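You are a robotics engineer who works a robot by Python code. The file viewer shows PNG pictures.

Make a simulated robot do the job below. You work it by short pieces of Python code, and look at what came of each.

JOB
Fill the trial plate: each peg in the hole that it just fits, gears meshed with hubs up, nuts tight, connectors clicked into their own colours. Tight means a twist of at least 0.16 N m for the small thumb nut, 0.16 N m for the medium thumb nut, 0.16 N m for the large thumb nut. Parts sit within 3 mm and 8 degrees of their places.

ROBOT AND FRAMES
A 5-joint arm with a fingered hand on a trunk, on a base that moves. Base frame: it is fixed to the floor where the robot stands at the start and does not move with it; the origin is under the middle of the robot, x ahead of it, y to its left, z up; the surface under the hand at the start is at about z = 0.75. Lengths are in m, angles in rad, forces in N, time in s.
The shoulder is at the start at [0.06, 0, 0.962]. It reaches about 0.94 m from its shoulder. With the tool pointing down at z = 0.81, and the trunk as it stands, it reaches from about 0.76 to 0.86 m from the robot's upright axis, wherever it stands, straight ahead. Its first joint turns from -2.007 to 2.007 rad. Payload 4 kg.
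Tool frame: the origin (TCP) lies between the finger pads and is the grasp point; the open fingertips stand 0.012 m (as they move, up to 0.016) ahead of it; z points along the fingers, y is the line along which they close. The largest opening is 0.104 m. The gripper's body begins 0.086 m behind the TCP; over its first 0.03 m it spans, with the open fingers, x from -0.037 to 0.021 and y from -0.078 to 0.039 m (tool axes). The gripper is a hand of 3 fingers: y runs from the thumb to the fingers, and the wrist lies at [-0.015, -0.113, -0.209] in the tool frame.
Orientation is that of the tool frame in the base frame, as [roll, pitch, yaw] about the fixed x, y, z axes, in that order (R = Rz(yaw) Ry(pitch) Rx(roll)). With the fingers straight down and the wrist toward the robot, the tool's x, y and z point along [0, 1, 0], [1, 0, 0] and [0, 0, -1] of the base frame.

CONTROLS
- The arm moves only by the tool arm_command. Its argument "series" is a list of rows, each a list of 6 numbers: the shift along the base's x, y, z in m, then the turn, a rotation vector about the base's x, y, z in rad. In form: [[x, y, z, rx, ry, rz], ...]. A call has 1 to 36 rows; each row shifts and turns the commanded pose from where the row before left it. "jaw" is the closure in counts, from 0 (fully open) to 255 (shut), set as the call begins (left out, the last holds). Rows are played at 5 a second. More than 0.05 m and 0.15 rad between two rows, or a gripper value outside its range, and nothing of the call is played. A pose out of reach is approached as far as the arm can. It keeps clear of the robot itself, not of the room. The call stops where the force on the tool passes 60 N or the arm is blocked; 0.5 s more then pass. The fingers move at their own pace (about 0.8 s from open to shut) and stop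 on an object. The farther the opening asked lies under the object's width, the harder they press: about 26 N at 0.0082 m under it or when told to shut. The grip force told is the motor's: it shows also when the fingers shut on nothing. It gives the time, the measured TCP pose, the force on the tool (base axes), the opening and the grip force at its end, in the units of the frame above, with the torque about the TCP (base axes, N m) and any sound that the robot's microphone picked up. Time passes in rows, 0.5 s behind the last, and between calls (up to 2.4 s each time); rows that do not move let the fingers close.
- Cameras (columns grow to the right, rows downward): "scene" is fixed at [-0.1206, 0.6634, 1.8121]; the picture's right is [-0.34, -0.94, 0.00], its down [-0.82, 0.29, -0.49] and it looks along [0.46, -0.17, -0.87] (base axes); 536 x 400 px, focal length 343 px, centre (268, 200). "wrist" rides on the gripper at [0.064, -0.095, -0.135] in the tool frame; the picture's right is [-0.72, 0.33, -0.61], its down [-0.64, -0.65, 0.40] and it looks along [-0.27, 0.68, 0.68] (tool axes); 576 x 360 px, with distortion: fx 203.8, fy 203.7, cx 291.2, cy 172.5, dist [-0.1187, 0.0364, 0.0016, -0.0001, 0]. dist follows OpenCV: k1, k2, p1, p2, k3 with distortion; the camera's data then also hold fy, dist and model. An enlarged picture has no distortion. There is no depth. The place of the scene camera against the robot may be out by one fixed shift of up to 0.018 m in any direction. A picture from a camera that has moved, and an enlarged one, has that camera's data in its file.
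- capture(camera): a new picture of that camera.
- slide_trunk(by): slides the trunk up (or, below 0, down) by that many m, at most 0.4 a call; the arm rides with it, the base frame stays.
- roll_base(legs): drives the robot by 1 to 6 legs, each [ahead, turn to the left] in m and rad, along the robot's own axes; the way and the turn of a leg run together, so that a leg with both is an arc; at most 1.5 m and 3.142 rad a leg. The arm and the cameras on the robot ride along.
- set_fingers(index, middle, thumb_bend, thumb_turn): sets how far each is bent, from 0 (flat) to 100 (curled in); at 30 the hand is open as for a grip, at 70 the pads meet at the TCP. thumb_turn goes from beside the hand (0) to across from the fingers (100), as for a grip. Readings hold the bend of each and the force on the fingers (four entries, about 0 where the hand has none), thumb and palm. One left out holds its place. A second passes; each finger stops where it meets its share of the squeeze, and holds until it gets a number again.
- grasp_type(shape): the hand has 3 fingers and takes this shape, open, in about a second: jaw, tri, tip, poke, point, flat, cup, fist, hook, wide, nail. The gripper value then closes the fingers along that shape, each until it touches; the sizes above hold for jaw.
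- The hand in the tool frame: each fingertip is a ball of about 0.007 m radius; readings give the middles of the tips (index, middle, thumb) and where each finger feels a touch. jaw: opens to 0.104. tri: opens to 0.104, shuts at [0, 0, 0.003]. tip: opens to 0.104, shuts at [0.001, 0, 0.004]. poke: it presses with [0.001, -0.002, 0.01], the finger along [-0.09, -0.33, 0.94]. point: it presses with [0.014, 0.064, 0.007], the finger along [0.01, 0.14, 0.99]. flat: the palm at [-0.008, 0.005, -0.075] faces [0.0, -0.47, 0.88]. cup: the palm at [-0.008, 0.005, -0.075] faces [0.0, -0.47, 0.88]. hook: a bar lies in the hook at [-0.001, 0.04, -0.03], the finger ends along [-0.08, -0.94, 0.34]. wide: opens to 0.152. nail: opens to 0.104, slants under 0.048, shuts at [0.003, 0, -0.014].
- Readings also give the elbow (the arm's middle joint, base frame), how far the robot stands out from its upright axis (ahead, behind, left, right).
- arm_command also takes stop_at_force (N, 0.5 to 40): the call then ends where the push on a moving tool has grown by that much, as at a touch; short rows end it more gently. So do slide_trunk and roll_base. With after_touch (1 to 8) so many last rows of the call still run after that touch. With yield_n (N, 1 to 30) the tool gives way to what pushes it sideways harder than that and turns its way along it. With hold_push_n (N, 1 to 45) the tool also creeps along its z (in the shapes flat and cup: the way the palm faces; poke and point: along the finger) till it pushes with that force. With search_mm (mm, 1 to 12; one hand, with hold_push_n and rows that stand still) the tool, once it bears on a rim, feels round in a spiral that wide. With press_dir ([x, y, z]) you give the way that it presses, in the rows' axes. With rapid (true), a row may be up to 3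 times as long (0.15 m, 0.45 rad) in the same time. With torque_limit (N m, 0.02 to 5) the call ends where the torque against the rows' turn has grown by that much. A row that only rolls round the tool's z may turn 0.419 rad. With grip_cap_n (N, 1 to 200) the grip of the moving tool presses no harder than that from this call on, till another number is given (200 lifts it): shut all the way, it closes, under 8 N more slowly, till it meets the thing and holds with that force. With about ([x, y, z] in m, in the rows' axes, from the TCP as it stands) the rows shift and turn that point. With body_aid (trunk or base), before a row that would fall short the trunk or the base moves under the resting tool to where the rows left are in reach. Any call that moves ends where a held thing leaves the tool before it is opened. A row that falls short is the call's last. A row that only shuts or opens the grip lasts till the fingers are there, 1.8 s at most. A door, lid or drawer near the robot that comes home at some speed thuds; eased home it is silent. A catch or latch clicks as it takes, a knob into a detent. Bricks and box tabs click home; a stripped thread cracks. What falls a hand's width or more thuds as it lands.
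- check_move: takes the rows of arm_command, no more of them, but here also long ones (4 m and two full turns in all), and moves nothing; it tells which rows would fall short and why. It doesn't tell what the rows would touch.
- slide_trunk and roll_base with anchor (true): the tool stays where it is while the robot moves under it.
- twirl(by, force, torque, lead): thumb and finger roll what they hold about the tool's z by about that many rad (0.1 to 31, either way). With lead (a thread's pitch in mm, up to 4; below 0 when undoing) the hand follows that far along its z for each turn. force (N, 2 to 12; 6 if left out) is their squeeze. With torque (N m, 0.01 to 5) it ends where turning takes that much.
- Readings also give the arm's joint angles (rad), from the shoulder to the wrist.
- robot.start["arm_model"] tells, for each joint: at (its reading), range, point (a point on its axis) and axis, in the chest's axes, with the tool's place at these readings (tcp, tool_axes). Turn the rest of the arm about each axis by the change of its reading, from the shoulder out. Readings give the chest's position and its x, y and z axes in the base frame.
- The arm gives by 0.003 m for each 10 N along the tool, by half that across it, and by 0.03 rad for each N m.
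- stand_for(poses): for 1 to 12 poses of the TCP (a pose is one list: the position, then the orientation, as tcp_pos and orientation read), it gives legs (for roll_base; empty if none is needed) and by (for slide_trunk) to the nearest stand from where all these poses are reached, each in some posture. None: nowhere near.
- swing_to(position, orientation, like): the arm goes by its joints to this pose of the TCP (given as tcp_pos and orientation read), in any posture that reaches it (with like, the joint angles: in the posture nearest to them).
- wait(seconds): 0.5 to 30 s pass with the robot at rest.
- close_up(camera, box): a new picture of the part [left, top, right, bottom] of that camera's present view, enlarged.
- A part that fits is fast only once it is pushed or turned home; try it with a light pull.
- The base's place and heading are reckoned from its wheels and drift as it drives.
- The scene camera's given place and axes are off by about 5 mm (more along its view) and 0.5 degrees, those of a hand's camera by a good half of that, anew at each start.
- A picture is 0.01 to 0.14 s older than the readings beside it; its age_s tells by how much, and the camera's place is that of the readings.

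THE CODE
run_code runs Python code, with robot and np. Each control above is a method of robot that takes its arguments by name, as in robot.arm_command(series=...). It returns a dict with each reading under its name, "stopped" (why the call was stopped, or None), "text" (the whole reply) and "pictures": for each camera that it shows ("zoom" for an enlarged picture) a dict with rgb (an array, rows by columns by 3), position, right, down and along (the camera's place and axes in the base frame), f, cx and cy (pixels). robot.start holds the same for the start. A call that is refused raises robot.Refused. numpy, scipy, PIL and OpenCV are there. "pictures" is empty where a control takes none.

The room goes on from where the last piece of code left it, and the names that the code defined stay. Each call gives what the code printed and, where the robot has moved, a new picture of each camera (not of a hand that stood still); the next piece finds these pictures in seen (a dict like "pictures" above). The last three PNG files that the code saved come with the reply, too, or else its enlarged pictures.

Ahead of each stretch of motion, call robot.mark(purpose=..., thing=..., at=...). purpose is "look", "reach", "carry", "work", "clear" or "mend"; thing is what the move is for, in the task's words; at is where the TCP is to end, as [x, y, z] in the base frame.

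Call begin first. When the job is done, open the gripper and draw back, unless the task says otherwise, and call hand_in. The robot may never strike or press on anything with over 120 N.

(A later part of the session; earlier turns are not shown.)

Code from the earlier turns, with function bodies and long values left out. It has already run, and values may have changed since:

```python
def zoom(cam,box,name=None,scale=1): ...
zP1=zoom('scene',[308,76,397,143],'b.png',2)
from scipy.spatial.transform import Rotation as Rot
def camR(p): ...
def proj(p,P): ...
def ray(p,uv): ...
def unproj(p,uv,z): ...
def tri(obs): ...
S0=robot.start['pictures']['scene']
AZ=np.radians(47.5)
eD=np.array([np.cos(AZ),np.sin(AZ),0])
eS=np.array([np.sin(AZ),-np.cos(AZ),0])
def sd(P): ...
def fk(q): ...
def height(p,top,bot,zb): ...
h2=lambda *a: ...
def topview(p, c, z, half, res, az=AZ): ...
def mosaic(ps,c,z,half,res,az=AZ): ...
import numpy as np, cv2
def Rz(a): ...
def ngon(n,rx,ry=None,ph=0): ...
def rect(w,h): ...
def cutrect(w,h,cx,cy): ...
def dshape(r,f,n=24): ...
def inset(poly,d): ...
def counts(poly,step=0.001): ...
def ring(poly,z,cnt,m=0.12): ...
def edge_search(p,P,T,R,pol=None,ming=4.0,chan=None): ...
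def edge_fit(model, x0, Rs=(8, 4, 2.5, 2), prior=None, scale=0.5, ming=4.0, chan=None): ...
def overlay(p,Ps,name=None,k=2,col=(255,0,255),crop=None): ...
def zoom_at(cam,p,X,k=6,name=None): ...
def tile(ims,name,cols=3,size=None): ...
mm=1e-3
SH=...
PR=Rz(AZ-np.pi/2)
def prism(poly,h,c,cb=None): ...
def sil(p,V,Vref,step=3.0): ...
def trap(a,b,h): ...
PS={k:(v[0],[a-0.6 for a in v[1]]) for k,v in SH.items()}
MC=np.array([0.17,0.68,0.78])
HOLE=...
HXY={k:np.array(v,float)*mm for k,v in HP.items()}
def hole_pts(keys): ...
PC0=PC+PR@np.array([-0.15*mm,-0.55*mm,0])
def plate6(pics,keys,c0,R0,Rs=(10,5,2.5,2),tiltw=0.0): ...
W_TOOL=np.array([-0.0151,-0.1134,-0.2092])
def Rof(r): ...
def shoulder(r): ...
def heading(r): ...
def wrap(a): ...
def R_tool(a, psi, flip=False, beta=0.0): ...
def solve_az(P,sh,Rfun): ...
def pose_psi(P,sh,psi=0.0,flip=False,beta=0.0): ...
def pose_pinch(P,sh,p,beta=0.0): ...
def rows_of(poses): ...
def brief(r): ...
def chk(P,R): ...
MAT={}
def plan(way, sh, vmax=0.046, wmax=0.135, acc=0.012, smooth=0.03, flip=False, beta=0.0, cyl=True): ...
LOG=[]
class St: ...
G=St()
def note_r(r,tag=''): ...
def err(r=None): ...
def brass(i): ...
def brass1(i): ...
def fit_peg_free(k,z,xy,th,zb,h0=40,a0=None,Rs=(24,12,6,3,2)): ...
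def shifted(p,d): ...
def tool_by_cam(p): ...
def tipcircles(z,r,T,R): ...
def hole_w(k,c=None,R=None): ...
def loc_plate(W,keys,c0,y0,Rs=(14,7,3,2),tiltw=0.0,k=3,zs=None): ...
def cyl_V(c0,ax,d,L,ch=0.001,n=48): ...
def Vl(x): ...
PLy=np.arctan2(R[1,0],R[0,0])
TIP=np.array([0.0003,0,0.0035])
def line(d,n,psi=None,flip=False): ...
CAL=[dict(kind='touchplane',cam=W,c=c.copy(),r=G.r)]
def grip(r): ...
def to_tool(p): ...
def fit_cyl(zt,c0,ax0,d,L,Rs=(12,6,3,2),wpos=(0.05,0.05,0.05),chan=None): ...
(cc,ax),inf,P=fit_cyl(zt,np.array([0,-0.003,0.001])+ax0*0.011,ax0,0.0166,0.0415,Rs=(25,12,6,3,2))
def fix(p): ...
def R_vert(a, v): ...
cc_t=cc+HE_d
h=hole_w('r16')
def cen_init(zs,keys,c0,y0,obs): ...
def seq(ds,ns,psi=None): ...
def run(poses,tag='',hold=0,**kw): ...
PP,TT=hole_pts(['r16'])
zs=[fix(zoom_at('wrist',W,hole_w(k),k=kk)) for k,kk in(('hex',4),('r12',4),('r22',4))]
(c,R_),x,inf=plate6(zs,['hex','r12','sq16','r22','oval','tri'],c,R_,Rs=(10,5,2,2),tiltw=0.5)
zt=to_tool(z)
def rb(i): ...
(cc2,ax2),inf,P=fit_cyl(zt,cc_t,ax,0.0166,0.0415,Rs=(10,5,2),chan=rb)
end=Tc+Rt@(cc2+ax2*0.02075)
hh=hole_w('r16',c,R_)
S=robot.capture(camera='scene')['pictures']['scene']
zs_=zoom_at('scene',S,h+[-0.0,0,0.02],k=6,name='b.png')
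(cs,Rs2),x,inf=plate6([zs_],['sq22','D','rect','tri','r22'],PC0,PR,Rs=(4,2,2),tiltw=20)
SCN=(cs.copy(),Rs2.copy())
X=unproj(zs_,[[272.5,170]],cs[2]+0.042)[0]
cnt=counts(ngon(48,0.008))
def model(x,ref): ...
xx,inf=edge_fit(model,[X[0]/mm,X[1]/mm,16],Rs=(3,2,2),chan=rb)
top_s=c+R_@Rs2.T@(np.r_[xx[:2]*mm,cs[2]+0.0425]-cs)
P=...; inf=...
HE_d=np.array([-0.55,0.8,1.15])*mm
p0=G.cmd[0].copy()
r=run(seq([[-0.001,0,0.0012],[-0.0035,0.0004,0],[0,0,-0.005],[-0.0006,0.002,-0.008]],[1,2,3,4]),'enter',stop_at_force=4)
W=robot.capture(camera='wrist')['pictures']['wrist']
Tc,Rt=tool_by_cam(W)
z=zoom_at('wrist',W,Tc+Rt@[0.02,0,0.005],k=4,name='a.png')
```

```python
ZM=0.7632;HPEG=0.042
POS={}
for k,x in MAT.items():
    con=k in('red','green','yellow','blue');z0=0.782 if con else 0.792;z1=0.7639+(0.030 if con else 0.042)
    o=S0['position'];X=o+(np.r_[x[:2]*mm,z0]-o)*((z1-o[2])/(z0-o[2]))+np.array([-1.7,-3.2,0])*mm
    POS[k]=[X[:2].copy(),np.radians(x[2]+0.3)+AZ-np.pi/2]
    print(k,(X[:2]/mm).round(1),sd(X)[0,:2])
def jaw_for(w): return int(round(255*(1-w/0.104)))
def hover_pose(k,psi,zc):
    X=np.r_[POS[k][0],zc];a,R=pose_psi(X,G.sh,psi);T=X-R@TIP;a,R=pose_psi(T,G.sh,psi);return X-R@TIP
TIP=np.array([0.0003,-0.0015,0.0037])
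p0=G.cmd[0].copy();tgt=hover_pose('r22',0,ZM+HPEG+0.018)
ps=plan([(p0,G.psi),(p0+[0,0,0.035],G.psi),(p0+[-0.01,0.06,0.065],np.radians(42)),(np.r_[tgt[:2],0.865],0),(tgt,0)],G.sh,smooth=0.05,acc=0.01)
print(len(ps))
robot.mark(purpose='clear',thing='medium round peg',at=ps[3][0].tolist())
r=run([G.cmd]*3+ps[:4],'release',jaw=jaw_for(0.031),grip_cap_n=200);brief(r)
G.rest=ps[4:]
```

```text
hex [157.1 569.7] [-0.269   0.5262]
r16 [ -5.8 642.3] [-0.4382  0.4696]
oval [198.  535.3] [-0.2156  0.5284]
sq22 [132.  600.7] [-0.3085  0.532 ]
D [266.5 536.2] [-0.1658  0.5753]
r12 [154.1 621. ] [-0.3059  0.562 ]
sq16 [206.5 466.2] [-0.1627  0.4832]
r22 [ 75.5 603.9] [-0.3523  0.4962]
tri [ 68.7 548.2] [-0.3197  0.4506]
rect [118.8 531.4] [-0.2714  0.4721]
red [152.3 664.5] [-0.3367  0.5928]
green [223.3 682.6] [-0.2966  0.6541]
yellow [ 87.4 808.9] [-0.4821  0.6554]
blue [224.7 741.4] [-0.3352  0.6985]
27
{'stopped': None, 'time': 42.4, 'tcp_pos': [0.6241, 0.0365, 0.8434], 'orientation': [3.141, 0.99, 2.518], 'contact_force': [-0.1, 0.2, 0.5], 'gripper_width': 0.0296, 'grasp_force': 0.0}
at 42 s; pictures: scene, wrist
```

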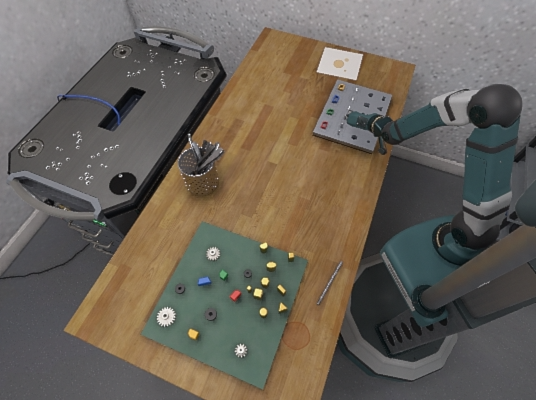

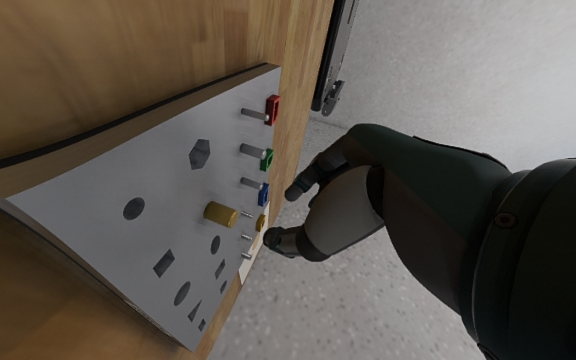

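```python
W=seen['wrist'];Tc,Rt=tool_by_cam(W)
PLc=np.array([0.6976,-0.0010,0.7762])
zs=[fix(zoom_at('wrist',W,hole_w(k),k=kk)) for k,kk in(('hex',4),('r12',4),('r22',4))]
(c,R_),x,inf=plate6(zs,['hex','r12','sq16','r22','oval','tri'],PLc,Rz(PLy),Rs=(20,10,5,2,2),tiltw=0.5);print(c,x,inf['inl'],inf['n'])
CAL.append(dict(kind='plate',cam=W,c=c.copy(),R=R_.copy(),r=G.r,HE=HE_d.copy()))
def pw(x,y,z=0,c_=None,R=None): return (c if c_ is None else c_)+(R_ if R is None else R)@np.array([x,y,z])*mm
SIDE=dict(c=c.copy(),R=R_.copy(),z=[fix(zoom_at('wrist',W,pw(*q),k=6)) for q in((-115,40,12),(-50,40,12),(60,30,8),(-62,-36,10))])
z=SIDE['z'][3]
def V(x): return prism(ngon(48,x[3]*mm/2),x[2]*mm,0.001,1e-5)@R_.T+pw(x[0],x[1])
xx,inf=edge_fit(lambda x,ref:[(z,*sil(z,V(x),V(ref),4),None)],[-62,-36,22,17],Rs=(14,7,3,2),prior=lambda y:np.r_[(y[0]+62)*10,(y[1]+36)*10]);print(xx,inf)
tile([q['rgb'] for q in SIDE['z'][:3]]+[overlay(z,[sil(z,V(xx),V(xx),4)[0]],k=1)],'a.png',2)
```

```text
[ 0.6962 -0.0007  0.7767] [-1.3693  0.3017  0.4727  0.0162  0.1924 -0.1067] 347 394
[-62.2013 -35.8062  21.0814  16.8483] {'n': 88, 'of': 103, 'inl': 74, 'med': 0.14829136346244348, 'sd': array([0.0816, 0.0538, 0.0857, 0.0412])}
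at 42 s; pictures: a.png
```

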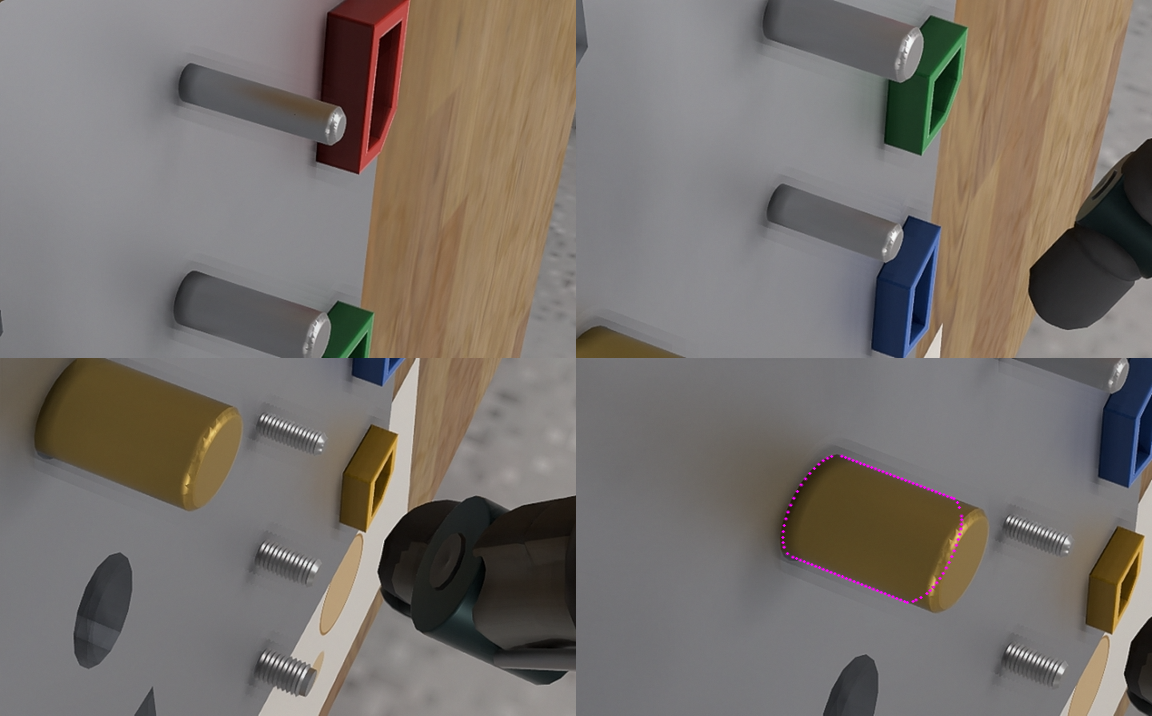

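```python
xx,inf=edge_fit(lambda x,ref:[(z,*sil(z,V(x),V(ref),4),None)],[-62,-36,25,16.9],Rs=(8,4,2),prior=lambda y:np.r_[(y[0]+62)*3,(y[1]+36)*3]);print(xx,inf)
cs,Rs2=SCN
ims=[overlay(z,[sil(z,V(xx),V(xx),4)[0]],k=1)]
for dep in(0.016,0.018):
    PP,TT=hole_pts(['sq22','oval','r22','hex']);ims.append(overlay(zP1,[cs+(PP[::3]-[0,0,dep])@Rs2.T],k=3,crop=20))
tile(ims,'a.png',3)
for nm,zi,x0 in(('s1',0,[-135,25,30,7]),('s2',0,[-94.6,25,30,11]),('s3',1,[-49,25,30,9]),('t1',2,[12,25,18,6]),('t2',2,[68,25,18,8]),('t3',2,[127,25,18,10])):
    zz=SIDE['z'][zi];zq=zP1
    def V2(x,c_,R): return prism(ngon(32,x[3]*mm/2),x[2]*mm,0.001,1e-5)@R.T+c_+R@np.r_[x[:2]*mm,0]
    def model(x,ref): return [(zz,*sil(zz,V2(x,c,R_),V2(ref,c,R_),3),None),(zq,*sil(zq,V2(x,cs,Rs2),V2(ref,cs,Rs2),3),None)]
    xs,inf=edge_fit(model,x0,Rs=(8,5,3,2),ming=1.5);print(nm,xs.round(2),inf['inl'],inf['of'])
```

```text
[-62.5202 -35.9943  25.891   16.8125] {'n': 115, 'of': 119, 'inl': 109, 'med': 0.08423405415364643, 'sd': array([0.0939, 0.0626, 0.0584, 0.0389])}
s1 [-134.99   24.64   30.01    5.95] 130 168
s2 [-94.82  24.69  31.08   9.94] 114 168
s3 [-49.54  24.83  32.27   7.9 ] 123 156
t1 [12.24 24.52 16.25  4.44] 61 66
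t2 [67.79 24.3  16.    5.69] 58 64
t3 [127.99  25.16  17.     8.83] 55 71
at 42 s; pictures: a.png
```

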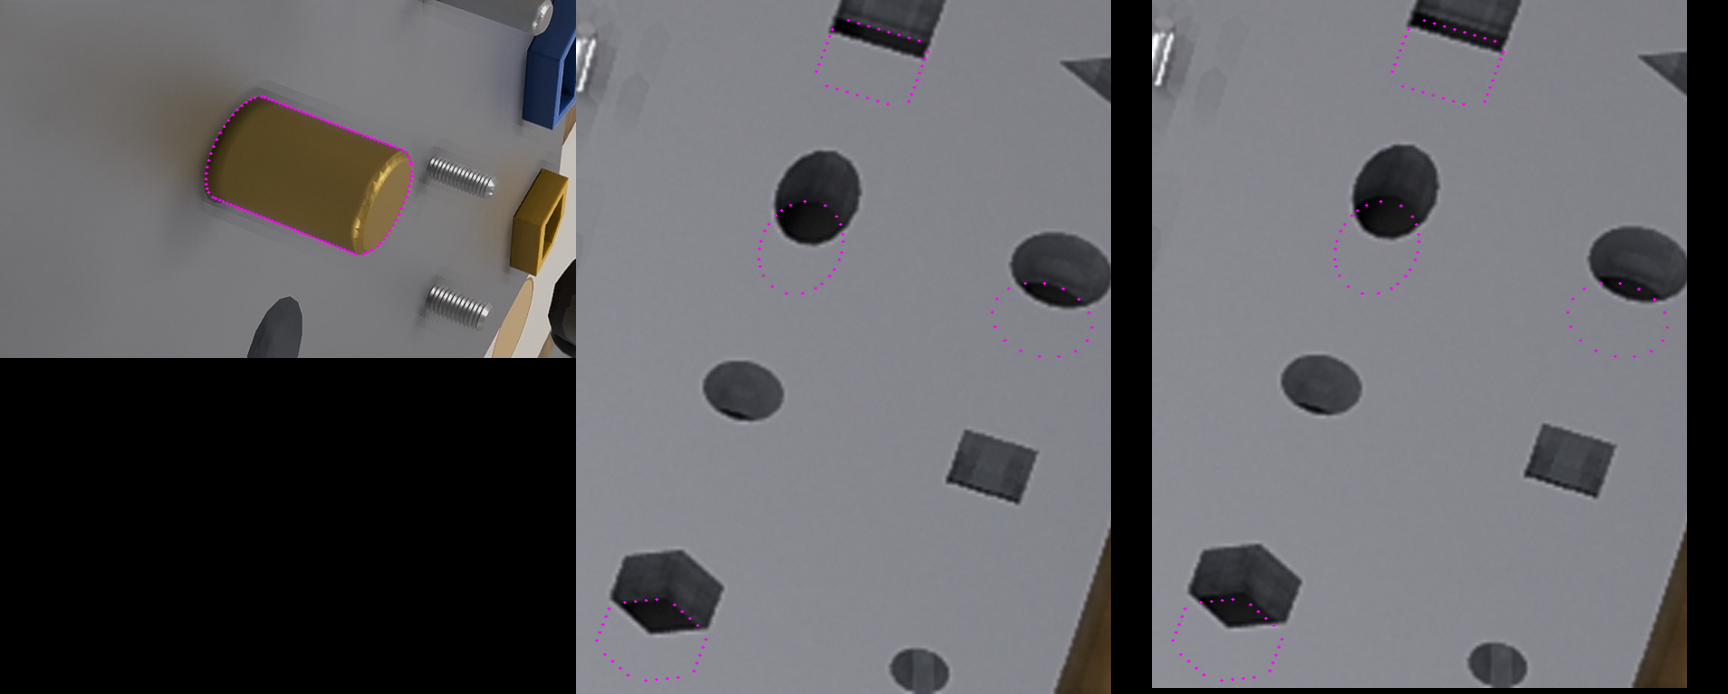

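```python
PSZ={'r16':[16.81],'r22':[21.75],'r12':[11.75],'hex':[21.3],'oval':[29.1,17.45],'sq22':[21.67,21.67],'sq16':[15.77,15.77],'D':[23.34,5.97],'tri':[26.27],'rect':[25.55,10.6]}
POLY={k:SH[k][0](np.array(v)*mm) for k,v in PSZ.items()}
tgt=hover_pose('r22',0,ZM+HPEG+0.018);p0=G.cmd[0].copy()
ps=plan([(p0,np.radians(48)),(p0+[-0.01,0.06,0.022],np.radians(40)),(np.r_[tgt[:2],0.865],0),(tgt,0)],G.sh,smooth=0.05,acc=0.012)
rows=np.array(rows_of([G.cmd]+ps));print(len(ps),np.linalg.norm(rows[:,3:],axis=1).round(2))
robot.mark(purpose='reach',thing='large round peg',at=tgt.tolist())
r=run(ps,'hover r22',jaw=jaw_for(0.034));G.psi=0;brief(r)
def cap():
    W=robot.capture(camera='wrist')['pictures']['wrist'];G.W=W;G.T,G.R=tool_by_cam(W);return W
def zw(X,k=6): return fix(zoom_at('wrist',G.W,X,k=k))
def brassrgb(i): return np.concatenate([i*0.6,(i[...,:1]-i[...,2:])*1.2,((i[...,0]-i[...,2])/(i.sum(2)+30)*150)[...,None]],2)
def fit_standing(k,z,xy,th,zb,Rs=(20,10,5,2.5,2),wz=1.0,wth=0.05,V0=None,chan=brassrgb):
    V0=prism(POLY[k],HPEG,0.001) if V0 is None else V0
    def V(x): return V0@Rz(th+np.radians(x[3])).T+np.r_[xy,zb]+x[:3]*mm
    x,inf=edge_fit(lambda x,ref:[(z,*sil(z,V(x),V(ref),4),None)],np.zeros(4),Rs=Rs,prior=lambda y:np.r_[y[:2]*0.05,y[2]*wz,y[3]*wth],ming=1.5,chan=chan)
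    return np.r_[xy,zb]+x[:3]*mm,th+np.radians(x[3]),x,inf,sil(z,V(x),V(x),4)[0]
cap();ims=[]
for k in('r22','sq22','hex','rect','tri'):
    z=zw(np.r_[POS[k][0],ZM+0.021]);X,th,x,inf,P=fit_standing(k,z,POS[k][0],POS[k][1],ZM,wth=10 if k=='r22' else 0.05)
    print(k,x.round(2),inf['inl'],inf['of'],round(inf['med'],2));ims.append(overlay(z,[P],k=1))
tile(ims,'a.png',3);print((G.T-G.cmd[0])/mm)
```

```text
24 [0.03 0.06 0.09 0.13 0.08 0.07 0.06 0.06 0.06 0.05 0.05 0.05 0.05 0.05 0.05 0.05 0.05 0.05 0.05 0.04 0.04 0.03 0.   0.  ]
{'stopped': None, 'time': 47.6, 'tcp_pos': [0.0758, 0.6069, 0.8275], 'orientation': [3.141, 0.0, 3.09], 'contact_force': [0.9, 0.1, -0.4], 'gripper_width': 0.0306, 'grasp_force': 0.0}
r22 [ 0.64 -1.69 -1.21  0.  ] 108 131 0.21
sq22 [ 1.17 -1.55 -1.38  0.46] 79 172 0.22
hex [ 0.13 -1.86  0.16 -0.83] 152 164 0.25
rect [ 0.45 -1.97 -0.09  0.85] 137 178 0.23
tri [ 2.85 -0.23 -5.95 -0.4 ] 133 181 0.22
[-0.0353  0.5071 -0.0832]
at 48 s; pictures: scene, wrist, a.png
```

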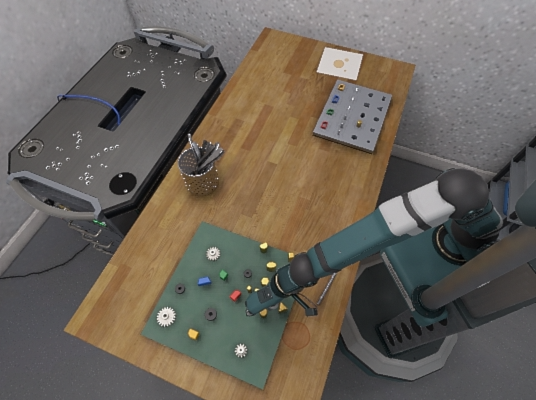

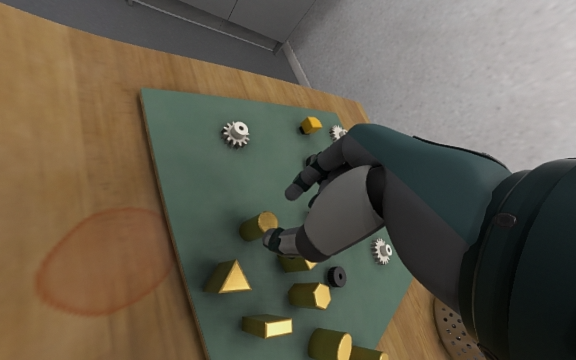

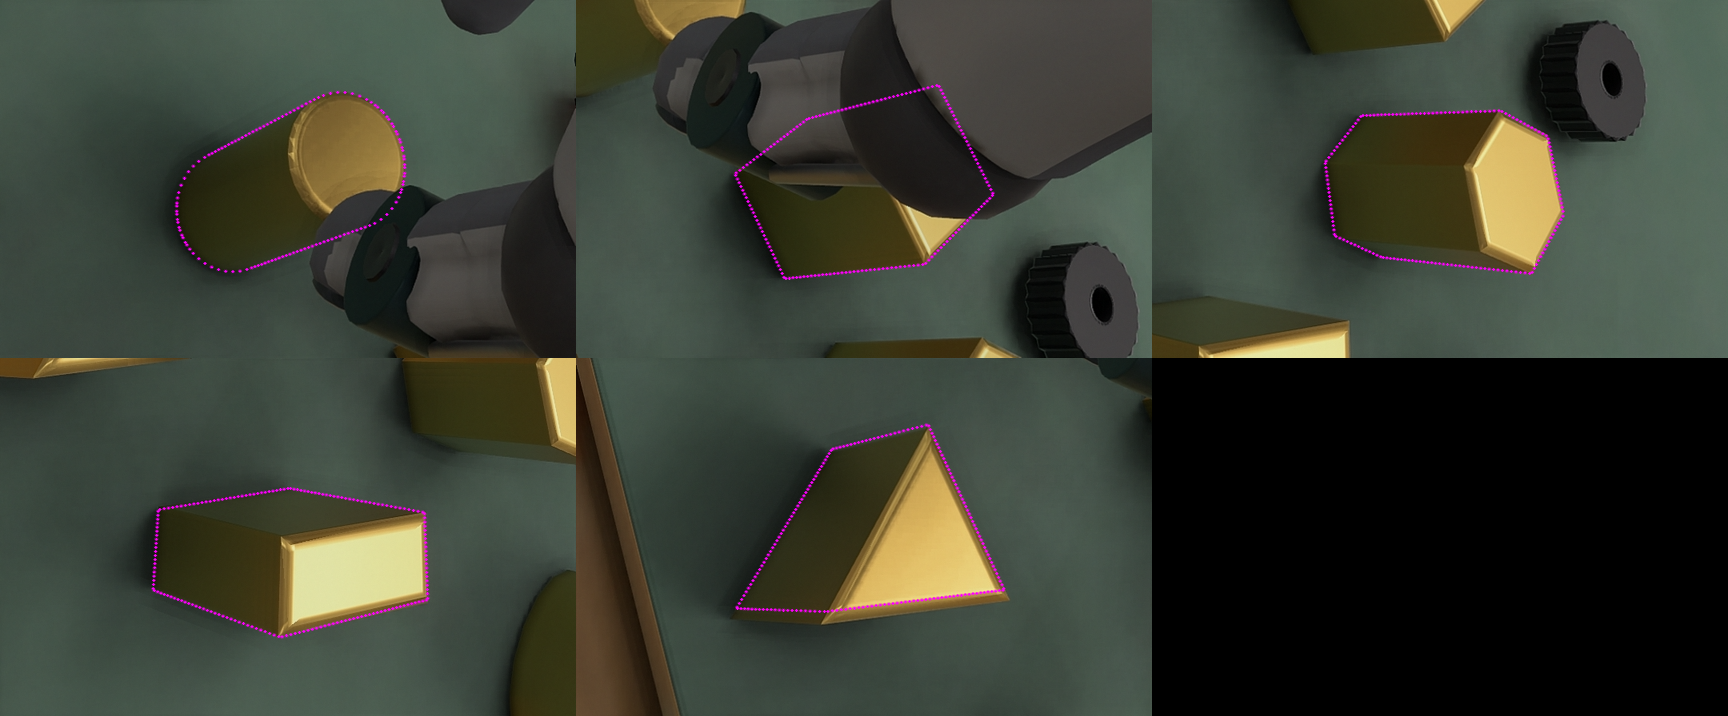

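```python
def fit_standing(k,z,xy,th,zb,Rs=(20,10,5),wz=1.0,wth=0.05,V0=None,ch1=None,pol=1):
    V0=prism(POLY[k],HPEG,0.001) if V0 is None else V0
    def V(x): return V0@Rz(th+np.radians(x[3])).T+np.r_[xy,zb]+x[:3]*mm
    x,inf=edge_fit(lambda x,ref:[(z,*sil(z,V(x),V(ref),4),pol)],np.zeros(4),Rs=Rs,prior=lambda y:np.r_[y[:2]*0.05,y[2]*max(wz,3),y[3]*wth],ming=1.5,chan=ch1 or brass1)
    x,inf=edge_fit(lambda x,ref:[(z,*sil(z,V(x),V(ref),4),None)],x,Rs=(3,2,2),prior=lambda y:np.r_[y[:2]*0.05,y[2]*wz,y[3]*wth],ming=1.5)
    return np.r_[xy,zb]+x[:3]*mm,th+np.radians(x[3]),x,inf,sil(z,V(x),V(x),4)[0]
for k in('hex','rect','tri','oval','sq16','r22'):
    z=zw(np.r_[POS[k][0],ZM+0.021]);X,th,x,inf,P=fit_standing(k,z,POS[k][0],POS[k][1],ZM,wth=10 if k=='r22' else 0.05,wz=1)
    print(k,x.round(2),inf['inl'],inf['of'],round(inf['med'],2))
X,th,x,inf,P=fit_standing('r22',z,POS[k][0],POS[k][1],ZM,wth=10,wz=20);print(x)
def descend_to(X,depth,name,hpart=None):
    gp=X+[0,0,(HPEG if hpart is None else hpart)-depth];d=gp-G.R@TIP-G.T;tgt=G.cmd[0]+d
    ps=plan([(G.cmd[0],G.psi),(tgt+[0,0,-d[2]*0.7],G.psi),(tgt,G.psi)],G.sh,smooth=0.008,acc=0.006)
    robot.mark(purpose='reach',thing=name,at=tgt.tolist());print('move',(d/mm).round(1))
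    return run(ps,'down '+name)
r=descend_to(X,0.014,'large round peg');brief(r)
r=run([],'close',hold=5,jaw=255,grip_cap_n=7);brief(r);grip(r)
cap();z=zw(X+[0,0,0.021]);X2,th,x,inf,P=fit_standing('r22',z,X[:2],0,ZM,wth=10,wz=1);print(x,inf['inl'],inf['of'],G.R.T@(X2-G.T)/mm)
overlay(z,[P],'a.png',k=1.5)
```

```text
hex [-0.05 -1.9   0.33 -0.99] 142 164 0.26
rect [ 0.06 -2.03  0.38  0.66] 149 180 0.25
tri [ 0.68 -2.48  1.41 -0.41] 187 190 0.15
oval [-0.61 -1.43  0.87  1.04] 117 172 0.18
sq16 [0. 0. 0. 0.] 0 268 9
r22 [ 0.53 -1.79 -1.15 -0.  ] 103 131 0.3
[ 0.1906 -2.2988 -0.0157  0.0007]
move [  0.2  -2.8 -31.9]
{'stopped': None, 'time': 49.1, 'tcp_pos': [0.0748, 0.6011, 0.7952], 'orientation': [-3.137, -0.002, 3.091], 'contact_force': [0.2, -0.7, 0.0], 'gripper_width': 0.0306, 'grasp_force': 0.1}
{'stopped': None, 'time': 51.0, 'tcp_pos': [0.0748, 0.6013, 0.795], 'orientation': [-3.137, -0.002, 3.091], 'contact_force': [0.6, -0.4, 0.2], 'gripper_width': 0.013, 'grasp_force': 7.5}
w 0.013 F 7.5 tips [[0.1, 14.6, 4.8], [-7.4, -3.4, -56.8], [0.0, -18.0, 2.8]] touch [[0.5, 9.6, 5.2], None, [0.8, -12.7, 2.7]] ff [7.4, 0.0, 0.1, 0.0, 7.1, 0.1] f [0.28, 0.47, -0.11] tq [-0.01, -0.05, -0.05]
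[-0.2943  1.2082 -0.2636 -0.0008] 107 162 [-0.5248 -1.3746 31.6885]
at 51 s; pictures: scene, wrist, a.png
```

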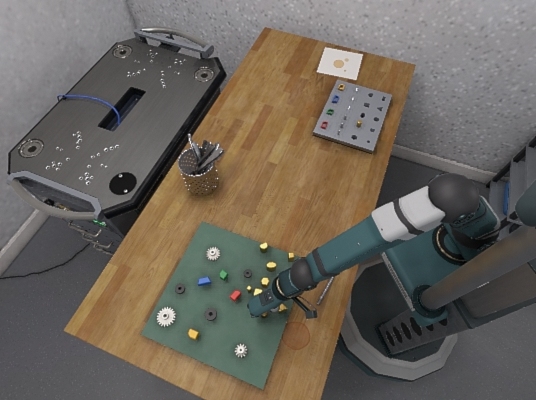

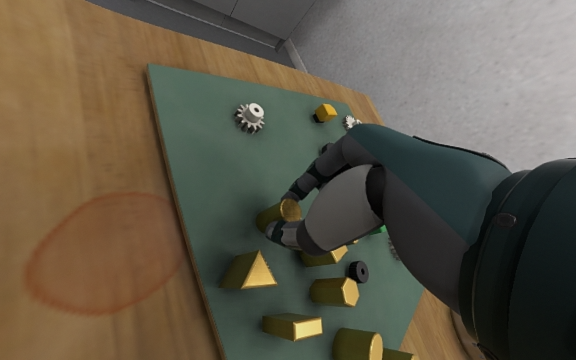

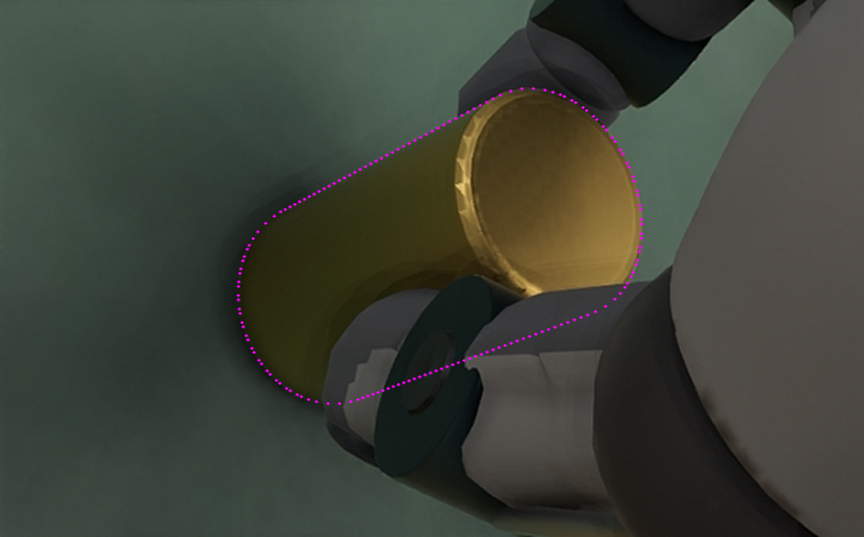

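```python
lib5=r'''
def fit_hand(V0,pose,Rs=(10,5),wp=(0.3,0.5,0.7),wr=(0.15,0.15,0.05),ch1=None,pol=1,k=6,touch=None,extra=None):
    # pose=(origin,R) of the part in the tool frame; returns the refined pose
    o,R=pose;mid=V0.mean(0);cm=o+R@mid
    zt=to_tool(zoom_at('wrist',G.W,G.T+G.R@cm,k=k))
    def ps(x):
        Rn=R@Rot.from_rotvec(np.radians(x[3:])).as_matrix();return cm+x[:3]*mm-Rn@mid,Rn
    def V(x): a,b=ps(x);return a+V0@b.T
    pri=lambda y:np.r_[y[:3]*np.array(wp),y[3:]*np.array(wr)]
    x,inf=edge_fit(lambda x,ref:[(zt,*sil(zt,V(x),V(ref),4),pol)],np.zeros(6),Rs=Rs,prior=lambda y:pri(y)*3,ming=2,chan=ch1 or brass1)
    x,inf=edge_fit(lambda x,ref:[(zt,*sil(zt,V(x),V(ref),4),None)],x,Rs=(3,2,2),prior=pri,ming=1.5)
    return ps(x),x,inf,overlay(zt,[sil(zt,V(x),V(x),4)[0]],k=1)
def lean(R):
    v=R[:,2];return np.degrees([np.arctan2(v[0],v[2]),np.arctan2(v[1],v[2])]).round(1)
'''
open('lib5.py','w').write(lib5);exec(lib5)
G.part=(G.R.T@(X2-G.T),G.R.T@Rz(0));G.V0=prism(POLY['r22'],HPEG,0.001)
p0=G.cmd[0].copy()
robot.mark(purpose='carry',thing='large round peg',at=(p0+[0,0,0.06]).tolist())
r=run(plan([(p0,0),(p0+[0,0,0.06],0)],G.sh,acc=0.008),'lift');grip(r)
ims=[]
for i in range(2):
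    cap();pp,x,inf,im=fit_hand(G.V0,G.part,wr=(0.15,0.15,10));ims.append(im);print(x.round(2),pp[0]/mm,lean(G.R@pp[1]),inf['inl'],inf['of'],inf['sd'].round(2))
    if i==0: r=note_r(robot.wait(seconds=1.5));grip(r)
tile(ims,'a.png',2)
```

```text
w 0.0136 F 7.1 tips [[0.1, 14.6, 4.8], [-7.5, -2.2, -59.0], [0.0, -18.0, 2.8]] touch [[0.1, 8.6, 5.6], None, [0.5, -12.3, 3.2]] ff [7.1, 0.0, 0.1, 0.0, 7.0, 0.1] f [-0.5, -0.8, -1.2] tq [-0.03, -0.02, -0.02]
[ 0.43 -0.67 -0.79 -0.39 -0.31 -0.  ] [-0.2205 -2.1792 30.896 ] [-0.4  0.5] 119 164 [0.19 0.31 0.43 0.37 0.25 0.1 ]
w 0.0136 F 6.9 tips [[0.1, 14.6, 4.8], [-7.5, -2.2, -59.0], [0.0, -18.0, 2.8]] touch [[-0.4, 10.3, 4.5], None, [0.6, -12.7, 3.5]] ff [7.1, 0.0, 0.0, 0.0, 7.2, 0.1] f [0.06, -0.14, -1.22] tq [0.0, -0.01, -0.02]
[ 0.45 -0.71 -0.84 -0.34 -0.36 -0.  ] [-0.2178 -2.2008 30.8513] [-0.4  0.4] 122 164 [0.18 0.29 0.41 0.35 0.23 0.1 ]
at 54 s; pictures: scene, wrist, a.png
```

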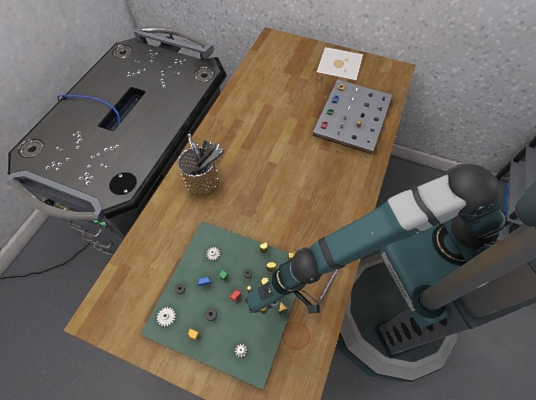

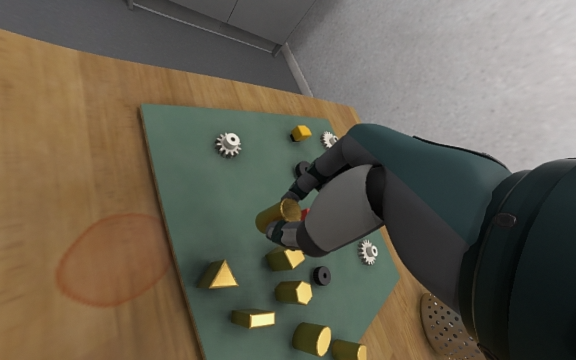

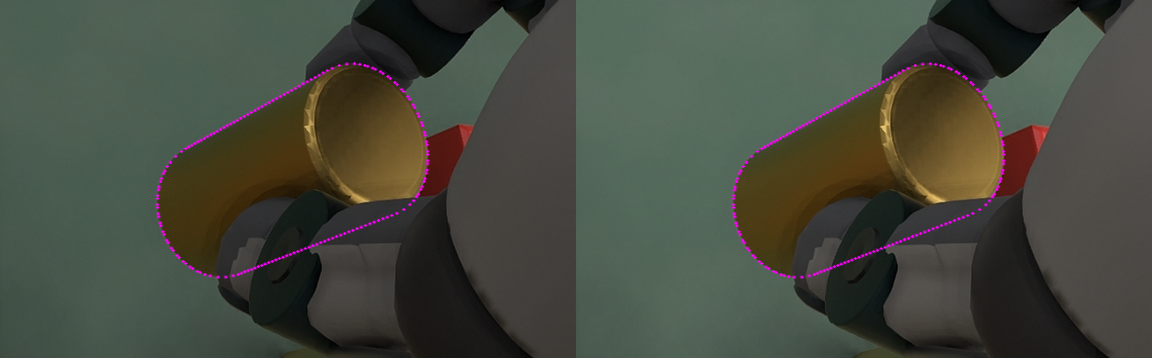

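```python
G.part=pp
def carry_to(h,name,zsafe=0.86,up=0.006,R_part=None,**kw):
    o=G.part[0];T=h+[0,0,up]
    for _ in range(3):
        a,R=pose_psi(T,G.sh,G.psi);T=h+[0,0,up]-R@o
    p0=G.cmd[0].copy();way=[(p0,G.psi)]
    if p0[2]<zsafe-0.012: way.append((np.r_[p0[:2],zsafe],G.psi))
    way+=[(np.r_[T[:2],zsafe],G.psi),(T,G.psi)]
    ps=plan(way,G.sh,smooth=0.03,acc=0.007,vmax=0.045)
    robot.mark(purpose='carry',thing=name,at=T.tolist())
    return run(ps,'carry '+name,**kw)
EMPTY=[k for k in HOLE if k!='r16']
def see_plate(Rs=(14,7,3,2),keys=None,show=False,maxn=3,k=3.5):
    global PLc,PLy
    W=fix(G.W);R0=Rz(PLy);keys=list(EMPTY if keys is None else keys)
    X=np.array([PLc+R0@np.r_[HXY[q],0] for q in keys]);u=proj(W,X)
    dark=cv2.GaussianBlur(G.W['rgb'].astype(np.float32),(0,0),1)
    vis=[i for i in range(len(keys)) if 12<u[i,0]<564 and 12<u[i,1]<348 and not HANDM[int(u[i,1]),int(u[i,0])] and (X[i]-W['position'])@W['along']>0.03]
    vis.sort(key=lambda i:np.linalg.norm(X[i]-W['position']));zs=[];left=list(vis)
    while left and len(zs)<maxn:
        near=[i for i in left if abs(u[i,0]-u[left[0],0])<576/k*0.62 and abs(u[i,1]-u[left[0],1])<360/k*0.55]
        uu=(u[near].min(0)+u[near].max(0))/2;zs.append(fix(zoom_at('wrist',G.W,unproj(G.W,uu,PLc[2])[0],k=k)));left=[i for i in left if i not in near]
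    ks=[keys[i] for i in vis]
    (c,R),x,inf=plate6(zs,ks,PLc,R0,Rs=Rs,tiltw=4)
    print('plate',ks,x.round(2),inf['inl'],inf['n'],round(inf['med'],2),'sd',inf['sd'][:3].round(2))
    P,T=hole_pts(ks);G.ims=[overlay(q,[c+P@R.T],k=1) for q in zs];G.pl=(c,R)
    CAL.append(dict(kind='plate',cam={a:b for a,b in G.W.items() if a!='rgb'},c=c.copy(),R=R.copy(),r=G.r,HE=HE_d.copy(),cmd=G.cmd))
    return c,R
HANDM=np.zeros((360,576),np.uint8);cv2.fillPoly(HANDM,[np.array([[250,215],[275,188],[345,120],[385,120],[576,140],[576,360],[450,360],[385,240],[315,270],[258,255]])],1)
r=carry_to(hole_w('r22'),'large round peg');brief(r);grip(r)
cap();c,R_=see_plate()
pp,x,inf,im=fit_hand(G.V0,G.part,wr=(0.15,0.15,10));print(x.round(2),pp[0]/mm,lean(G.R@pp[1]),inf['inl'],inf['of'])
hh=hole_w('r22',c,R_);print('bottom-hole',(G.T+G.R@pp[0]-hh)/mm)
tile([im]+G.ims,'a.png',2)
```

```text
{'stopped': 'stopped in row 10: the held thing left the tool; the commanded pose is now the measured one', 'time': 56.4, 'tcp_pos': [0.2975, 0.5514, 0.8557], 'orientation': [-3.137, -0.007, 2.7], 'contact_force': [-0.2, -0.4, -0.1], 'gripper_width': 0.0011, 'grasp_force': 0.0}
w 0.0011 F 0.0 tips [[0.9, 6.4, 3.3], [-8.7, -4.6, -47.9], [0.1, -10.7, 3.5]] touch [] ff [0.0, 0.0, 0.0, 0.0, 0.1, 0.0] f [-0.2, -0.4, -0.1] tq [0.01, 0.03, 0.03]
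Traceback (most recent call last):
  File "code46", line 32, in <module>
    cap();c,R_=see_plate()
               ~~~~~~~~~^^
  File "code46", line 25, in see_plate
    (c,R),x,inf=plate6(zs,ks,PLc,R0,Rs=Rs,tiltw=4)
                ~~~~~~^^^^^^^^^^^^^^^^^^^^^^^^^^^^
  File "code11", line 3, in plate6
    P,T=hole_pts(keys)
        ~~~~~~~~^^^^^^
  File "code10", line 9, in hole_pts
    return np.vstack(P),np.vstack(T)
           ~~~~~~~~~^^^
ValueError: need at least one array to concatenate
at 56 s; pictures: scene, wrist
```

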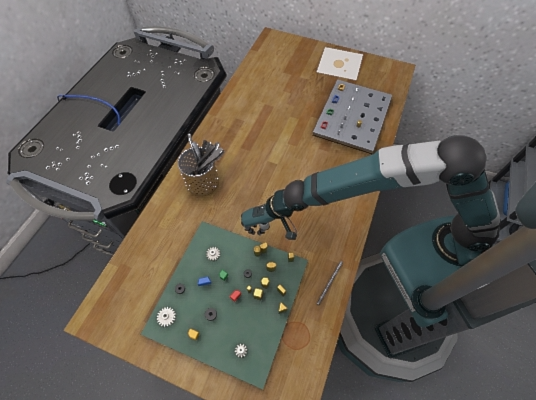

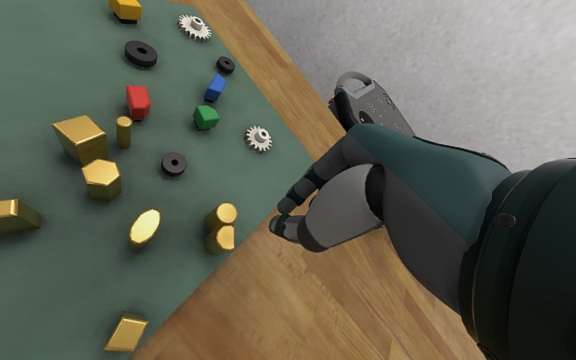

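```python
print(G.r['text'])
cap();ims=[]
S=robot.capture(camera='scene')['pictures']['scene'];q=zoom('scene',[228,226,317,293]);ims.append(q['rgb'])
Xg=unproj(fix(G.W),[[226,213]],ZM+HPEG)[0];print(Xg)
POS['r22'][0]=Xg[:2]
for k in('r22','D','oval','hex','sq22','r12','sq16'):
    z=zw(np.r_[POS[k][0],ZM+0.021]);X,th,x,inf,P=fit_standing(k,z,POS[k][0],POS[k][1],ZM,wth=10 if k in('r22','r12') else 0.05,wz=1)
    print(k,X,x.round(2),inf['inl'],inf['of'],round(inf['med'],2))
    if k in('r22','D','oval'): ims.append(overlay(z,[P],k=1))
tile(ims,'a.png',2)
for t,rr,_ in LOG[-4:]: print(t,rr['time'],rr['joint angles'],rr['chest position'],rr['trunk travel left (down, up)'])
```

```text
time: 56.4
tcp_pos: [0.2975, 0.5514, 0.8557]
orientation: [-3.137, -0.007, 2.7]
contact_force: [-0.2, -0.4, -0.1]
ft_torque: [0.01, 0.03, 0.03]
gripper_width: 0.0011
grasp_force: 0.0
shape: tip
bend: [69.0, 93.0, 68.0, 100.0]
finger forces: [0.0, 0.0, 0.0, 0.0, 0.1, 0.0]
fingertips: [[0.0009, 0.0064, 0.0033], [-0.0087, -0.0046, -0.0479], [0.0001, -0.0107, 0.0035]]
joint angles: [-1.14, 0.45, 0.0, 1.773, 0.0, 0.279, 0.012]
elbow: [0.1379, 0.1651, 1.2471]
joints allow a turn about the tool's z of: [0.0, 0.0]
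trunk travel left (down, up): [-0.475, 0.515]
robot x, y, heading: [-0.0014, -0.0017, 0.003]
stands out: [0.337, 0.286, 0.594, 0.326]
chest position: [0.0007, 0.0004, 0.9623]
chest axes: [[1.0, 0.0, -0.0011], [0.0, 1.0, 0.0004], [0.0011, -0.0004, 1.0]]
stopped in row 10: the held thing left the tool; the commanded pose is now the measured one
[0.2637 0.5567 0.8052]
r22 [0.265  0.5574 0.7632] [ 1.35  0.71 -0.01 -0.  ] 93 109 0.34
D [0.2692 0.5341 0.7646] [ 2.71 -2.1   1.38 -1.01] 109 133 0.4
oval [0.2011 0.5329 0.7648] [ 3.08 -2.38  1.59 -1.7 ] 116 143 0.42
hex [0.1605 0.5666 0.765 ] [ 3.36 -3.07  1.79  0.31] 189 194 0.27
sq22 [0.1353 0.5976 0.7638] [ 3.32 -3.08  0.63  0.47] 199 250 0.24
r12 [0.157  0.6181 0.7639] [ 2.88 -2.89  0.73  0.  ] 98 103 0.33
sq16 [0.208  0.4647 0.7635] [ 1.48 -1.53  0.32 -0.14] 82 197 0.17
close 51.0 [-1.52, 0.564, 0.0, 1.792, 0.0, 0.143, 0.003] [-0.0005, 0.0007, 0.9637] [-0.475, 0.515]
lift 52.5 [-1.52, 0.463, 0.0, 1.754, 0.0, 0.283, 0.003] [-0.0005, 0.0006, 0.9637] [-0.475, 0.515]
 54.0 [-1.52, 0.463, 0.0, 1.754, 0.0, 0.283, 0.003] [-0.0005, 0.0007, 0.9637] [-0.475, 0.515]
carry large round peg 56.4 [-1.14, 0.45, 0.0, 1.773, 0.0, 0.279, 0.012] [0.0007, 0.0004, 0.9623] [-0.475, 0.515]
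at 56 s; pictures: a.png
```

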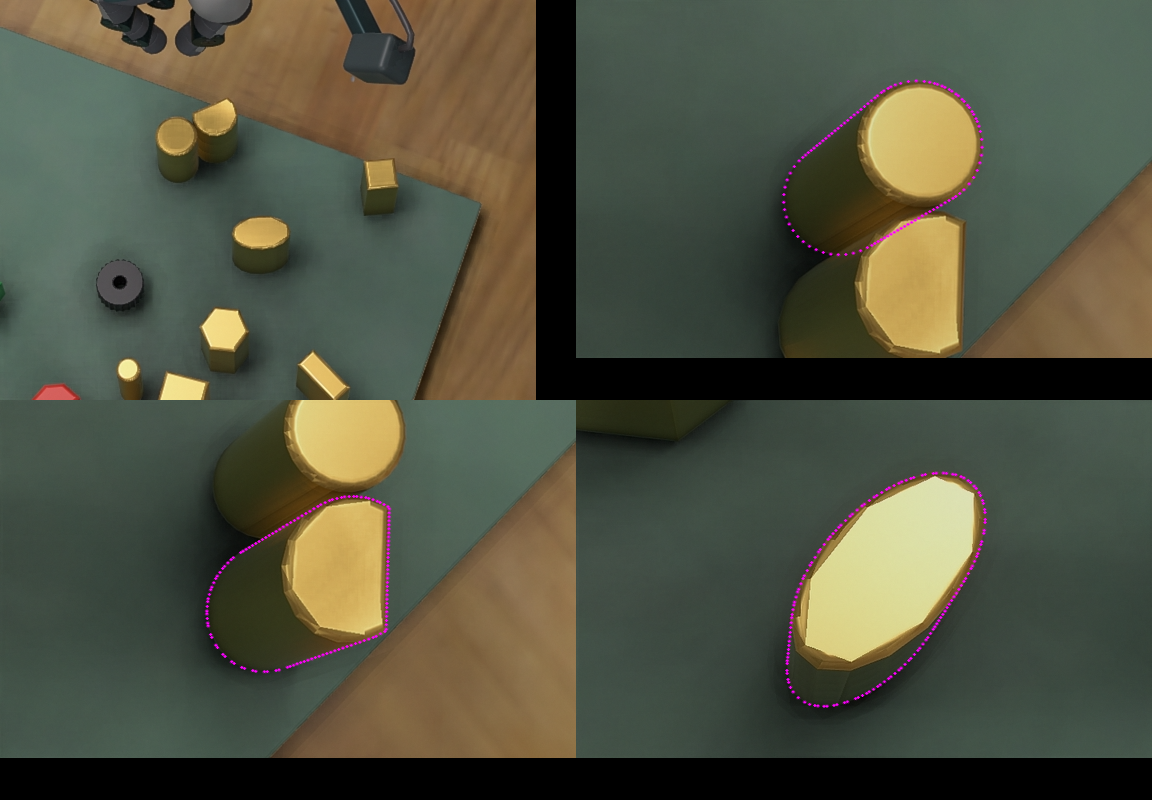

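```python
POS['r22'][0]=np.array([0.265,0.5574])-np.array([3.0,-2.6])*mm
for k in POS: POS[k][0]=POS[k][0]+np.array([1.2,-2.2])*mm
PLc=np.array([0.6972,-0.0009,0.7763])
HXY.update({'red':np.array([-112,90])*mm,'green':np.array([-38,90])*mm,'blue':np.array([38,90])*mm,'yellow':np.array([112,90])*mm})
def w_of(s,d,z=0.962): return s*eS+d*eD+np.array([0,0,z])
SYM={'hex':60,'sq22':90,'sq16':90,'rect':180,'oval':180,'tri':120,'D':360,'red':360,'green':360,'yellow':360,'blue':360}
# pinch directions in the part's own frame (deg from its +Y)
PIN={'hex':range(0,360,60),'sq22':range(0,360,90),'sq16':range(0,360,90),'rect':range(0,360,90),'oval':range(0,360,90),'tri':range(0,360,60),'D':range(0,360,90),'red':range(0,360,90),'green':range(0,360,90),'yellow':range(0,360,90),'blue':range(0,360,90)}
def wdist(P,sh,R): return np.linalg.norm(P+R@W_TOOL-sh)
for k in SYM:
    th=np.degrees(POS[k][1]-PLy);X=np.r_[POS[k][0],0.795];H=hole_w(k)+[0,0,0.025];out=[]
    for pin in PIN[k]:
        p1=POS[k][1]+np.pi/2+np.radians(pin);best=None
        for s in np.arange(-0.5,0.56,0.02):
            for d in np.arange(-0.4,0.15,0.01):
                shh=w_of(s,d);a0=np.arctan2(*(X-shh)[1::-1])
                if abs(wrap(p1-a0))>np.radians(46) or np.hypot(*(X-shh)[:2])>0.9 or np.hypot(*(H-shh)[:2])>0.9: continue
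                b0=np.arctan2(*(H-shh)[1::-1]);e=(np.degrees(a0-b0)-th+SYM[k]/2)%SYM[k]-SYM[k]/2
                if abs(e)>4: continue
                a1,R1=pose_pinch(X,shh,p1);psi=wrap(p1-a1);a2,R2=pose_psi(H,shh,psi)
                e=(np.degrees(a1-a2)-th+SYM[k]/2)%SYM[k]-SYM[k]/2
                if abs(e)>0.7 or max(wdist(X,shh,R1),wdist(H,shh,R2))>0.68: continue
                if best is None or abs(psi)<abs(best[0]): best=(psi,s,d,np.degrees(a1-AZ),np.degrees(a2-AZ))
        if best: out.append((pin,round(np.degrees(best[0])),*np.round(best[1:3],2).tolist(),round(best[3]),round(best[4])))
    print(k,round(th,1),out)
```

```text
hex -14.3 [(120, 42, 0.46, 0.14, 64, 17)]
sq22 7.9 [(0, -22, -0.04, 0.14, 31, -67), (90, 39, 0.32, 0.14, 59, -38)]
sq16 28.3 []
rect 65.9 []
oval 116.8 []
tri 69.4 [(0, 35, 0.14, -0.23, 35, -35), (300, -16, 0.04, -0.22, 26, -44)]
D 139.5 []
red -17.5 []
green 80.4 [(270, -42, 0.08, 0.14, 33, -47)]
yellow 93.9 [(0, 44, 0.16, 0.1, 51, -43), (270, -31, -0.06, 0.11, 35, -59)]
blue 124.6 []
at 56 s; pictures: none, as the robot has not moved
```

```python
lib6=r'''
def sdf_poly(q,poly):
    e=np.roll(poly,-1,0)-poly;d=q-poly;t=np.clip((d*e).sum(1)/(e*e).sum(1),0,1);dist=np.linalg.norm(d-t[:,None]*e,axis=1).min()
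    return -dist if (e[:,0]*d[:,1]-e[:,1]*d[:,0]>=0).all() else dist
def hand_spheres(w,shape='tip'):
    y=w/2+0.008;S=[]
    for d,rr in(((0,0,0),8.5),((0,-2,-7),9.5),((0,-4,-13),11),((0,-7,-21),11),((0,-10,-30),12)): S.append((np.array([0,-y-0.001,0.003])+np.array(d)*mm,rr*mm))
    for x in([0] if shape=='tip' else [0.006,-0.011]):
        for d,rr in(((0,0,0),7.5),((0,4,-5),8),((0,9,-10),9),((0,15,-20),9),((0,20,-30),9)): S.append((np.array([x,y-0.001,0.0045])+np.array(d)*mm,rr*mm))
    return S
def clearance(k,T,R,w,shape='tip'):
    out={}
    for n in ONMAT:
        if n==k: continue
        xy,th=POS[n];poly=POLY[n]@Rz(th)[:2,:2].T+xy;top=ZM+HT[n];m=9
        if np.linalg.norm(xy-T[:2])>0.1: continue
        for c,rr in hand_spheres(w,shape):
            P=T+R@c;m=min(m,np.hypot(max(sdf_poly(P[:2],poly),0),max(P[2]-top,0))-rr)
        out[n]=round(m/mm,1)
    return dict(sorted(out.items(),key=lambda a:a[1])[:3])
'''
open('lib6.py','w').write(lib6);exec(lib6)
for k in('red','green','yellow','blue'): POLY[k]=PS[k][0](MAT[k][3:]*mm*0.99)
HT={k:0.042 for k in PSZ};HT.update({k:0.030 for k in('red','green','yellow','blue')})
o=S0['position']
for k,(u,v,rad,ht) in {'gL':(212,186,27.5,0.024),'gM':(862,292,22.5,0.024),'gS':(218,877,17.5,0.024),'nS':(808,668,12,0.012),'nM':(458,184,14.5,0.012),'nL':(371,529,17,0.012)}.items():
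    X=MC+eS*(u-600)*0.00035+eD*(600-v)*0.00035;X=o+(X-o)*((0.7639+ht-o[2])/(X[2]-o[2]))+np.array([-0.5,-5.4,0])*mm
    POS[k]=[X[:2].copy(),0.0];POLY[k]=ngon(24,rad*mm);HT[k]=ht
ONMAT=[k for k in POS if k!='r16']
def grasp_pose(k,pin,depth,sh=None,X=None,th=None):
    sh=G.sh if sh is None else sh;X=np.r_[POS[k][0],ZM] if X is None else X;th=POS[k][1] if th is None else th
    gp=X+[0,0,HT[k]-depth];p1=th+np.pi/2+np.radians(pin);T=gp
    for _ in range(3): a,R=pose_pinch(T,sh,p1);T=gp-R@TIP
    return T,R,wrap(p1-a),a
T,R,psi,a=grasp_pose('rect',0,0.014);print(np.degrees(psi),np.degrees(a-AZ),clearance('rect',T,R,0.022))
robot.mark(purpose='reach',thing='rectangular peg',at=(T+[0,0,0.032]).tolist())
r=note_r(robot.slide_trunk(by=0.08));brief(r);print(r['chest position'],r['chest axes'])
G.cmd=(np.array(r['tcp_pos']),Rof(r));G.sh=np.array([0.06,0,1.042])
tgt=T+[0,0,0.032]
ps=plan([(G.cmd[0],0),(tgt+[0,0,0.03],psi),(tgt,psi)],G.sh,smooth=0.04,acc=0.01)
r=run(ps,'hover rect',jaw=jaw_for(0.023),grip_cap_n=200);G.psi=psi;brief(r);print(err())
cap();ims=[]
for k in('rect','tri','hex'):
    z=zw(np.r_[POS[k][0],ZM+0.021]);X,th,x,inf,P=fit_standing(k,z,POS[k][0],POS[k][1],ZM)
    print(k,x.round(2),inf['inl'],inf['of'],round(inf['med'],2));ims.append(overlay(z,[P],k=1))
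tile(ims,'a.png',3)
```

```text
28.994468699884834 37.242882557160655 {'tri': np.float64(10.0), 'hex': np.float64(31.0), 'sq22': np.float64(32.7)}
{'stopped': None, 'time': 57.9, 'tcp_pos': [0.296, 0.5502, 0.9347], 'orientation': [-3.137, -0.006, 2.702], 'contact_force': [-1.0, -0.1, -0.8], 'gripper_width': 0.0001, 'grasp_force': 6.6}
[-0.0002, 0.0009, 1.0417] [[1.0, 0.0, 0.0], [0.0, 1.0, -0.0003], [0.0, 0.0003, 1.0]]
{'stopped': None, 'time': 60.8, 'tcp_pos': [0.1187, 0.5289, 0.8274], 'orientation': [-3.141, 0.431, -2.727], 'contact_force': [0.2, 0.4, -0.7], 'gripper_width': 0.0219, 'grasp_force': 0.0}
(array([ 0.4343, -1.1997,  0.7128]), array([-0.0245, -0.0209,  0.0029]))
rect [-1.39  0.41  0.18 -0.37] 161 180 0.22
tri [-0.42  0.25  0.03 -0.4 ] 177 188 0.31
hex [-1.49  0.87 -0.05  1.42] 68 153 0.12
at 61 s; pictures: scene, wrist, a.png
```

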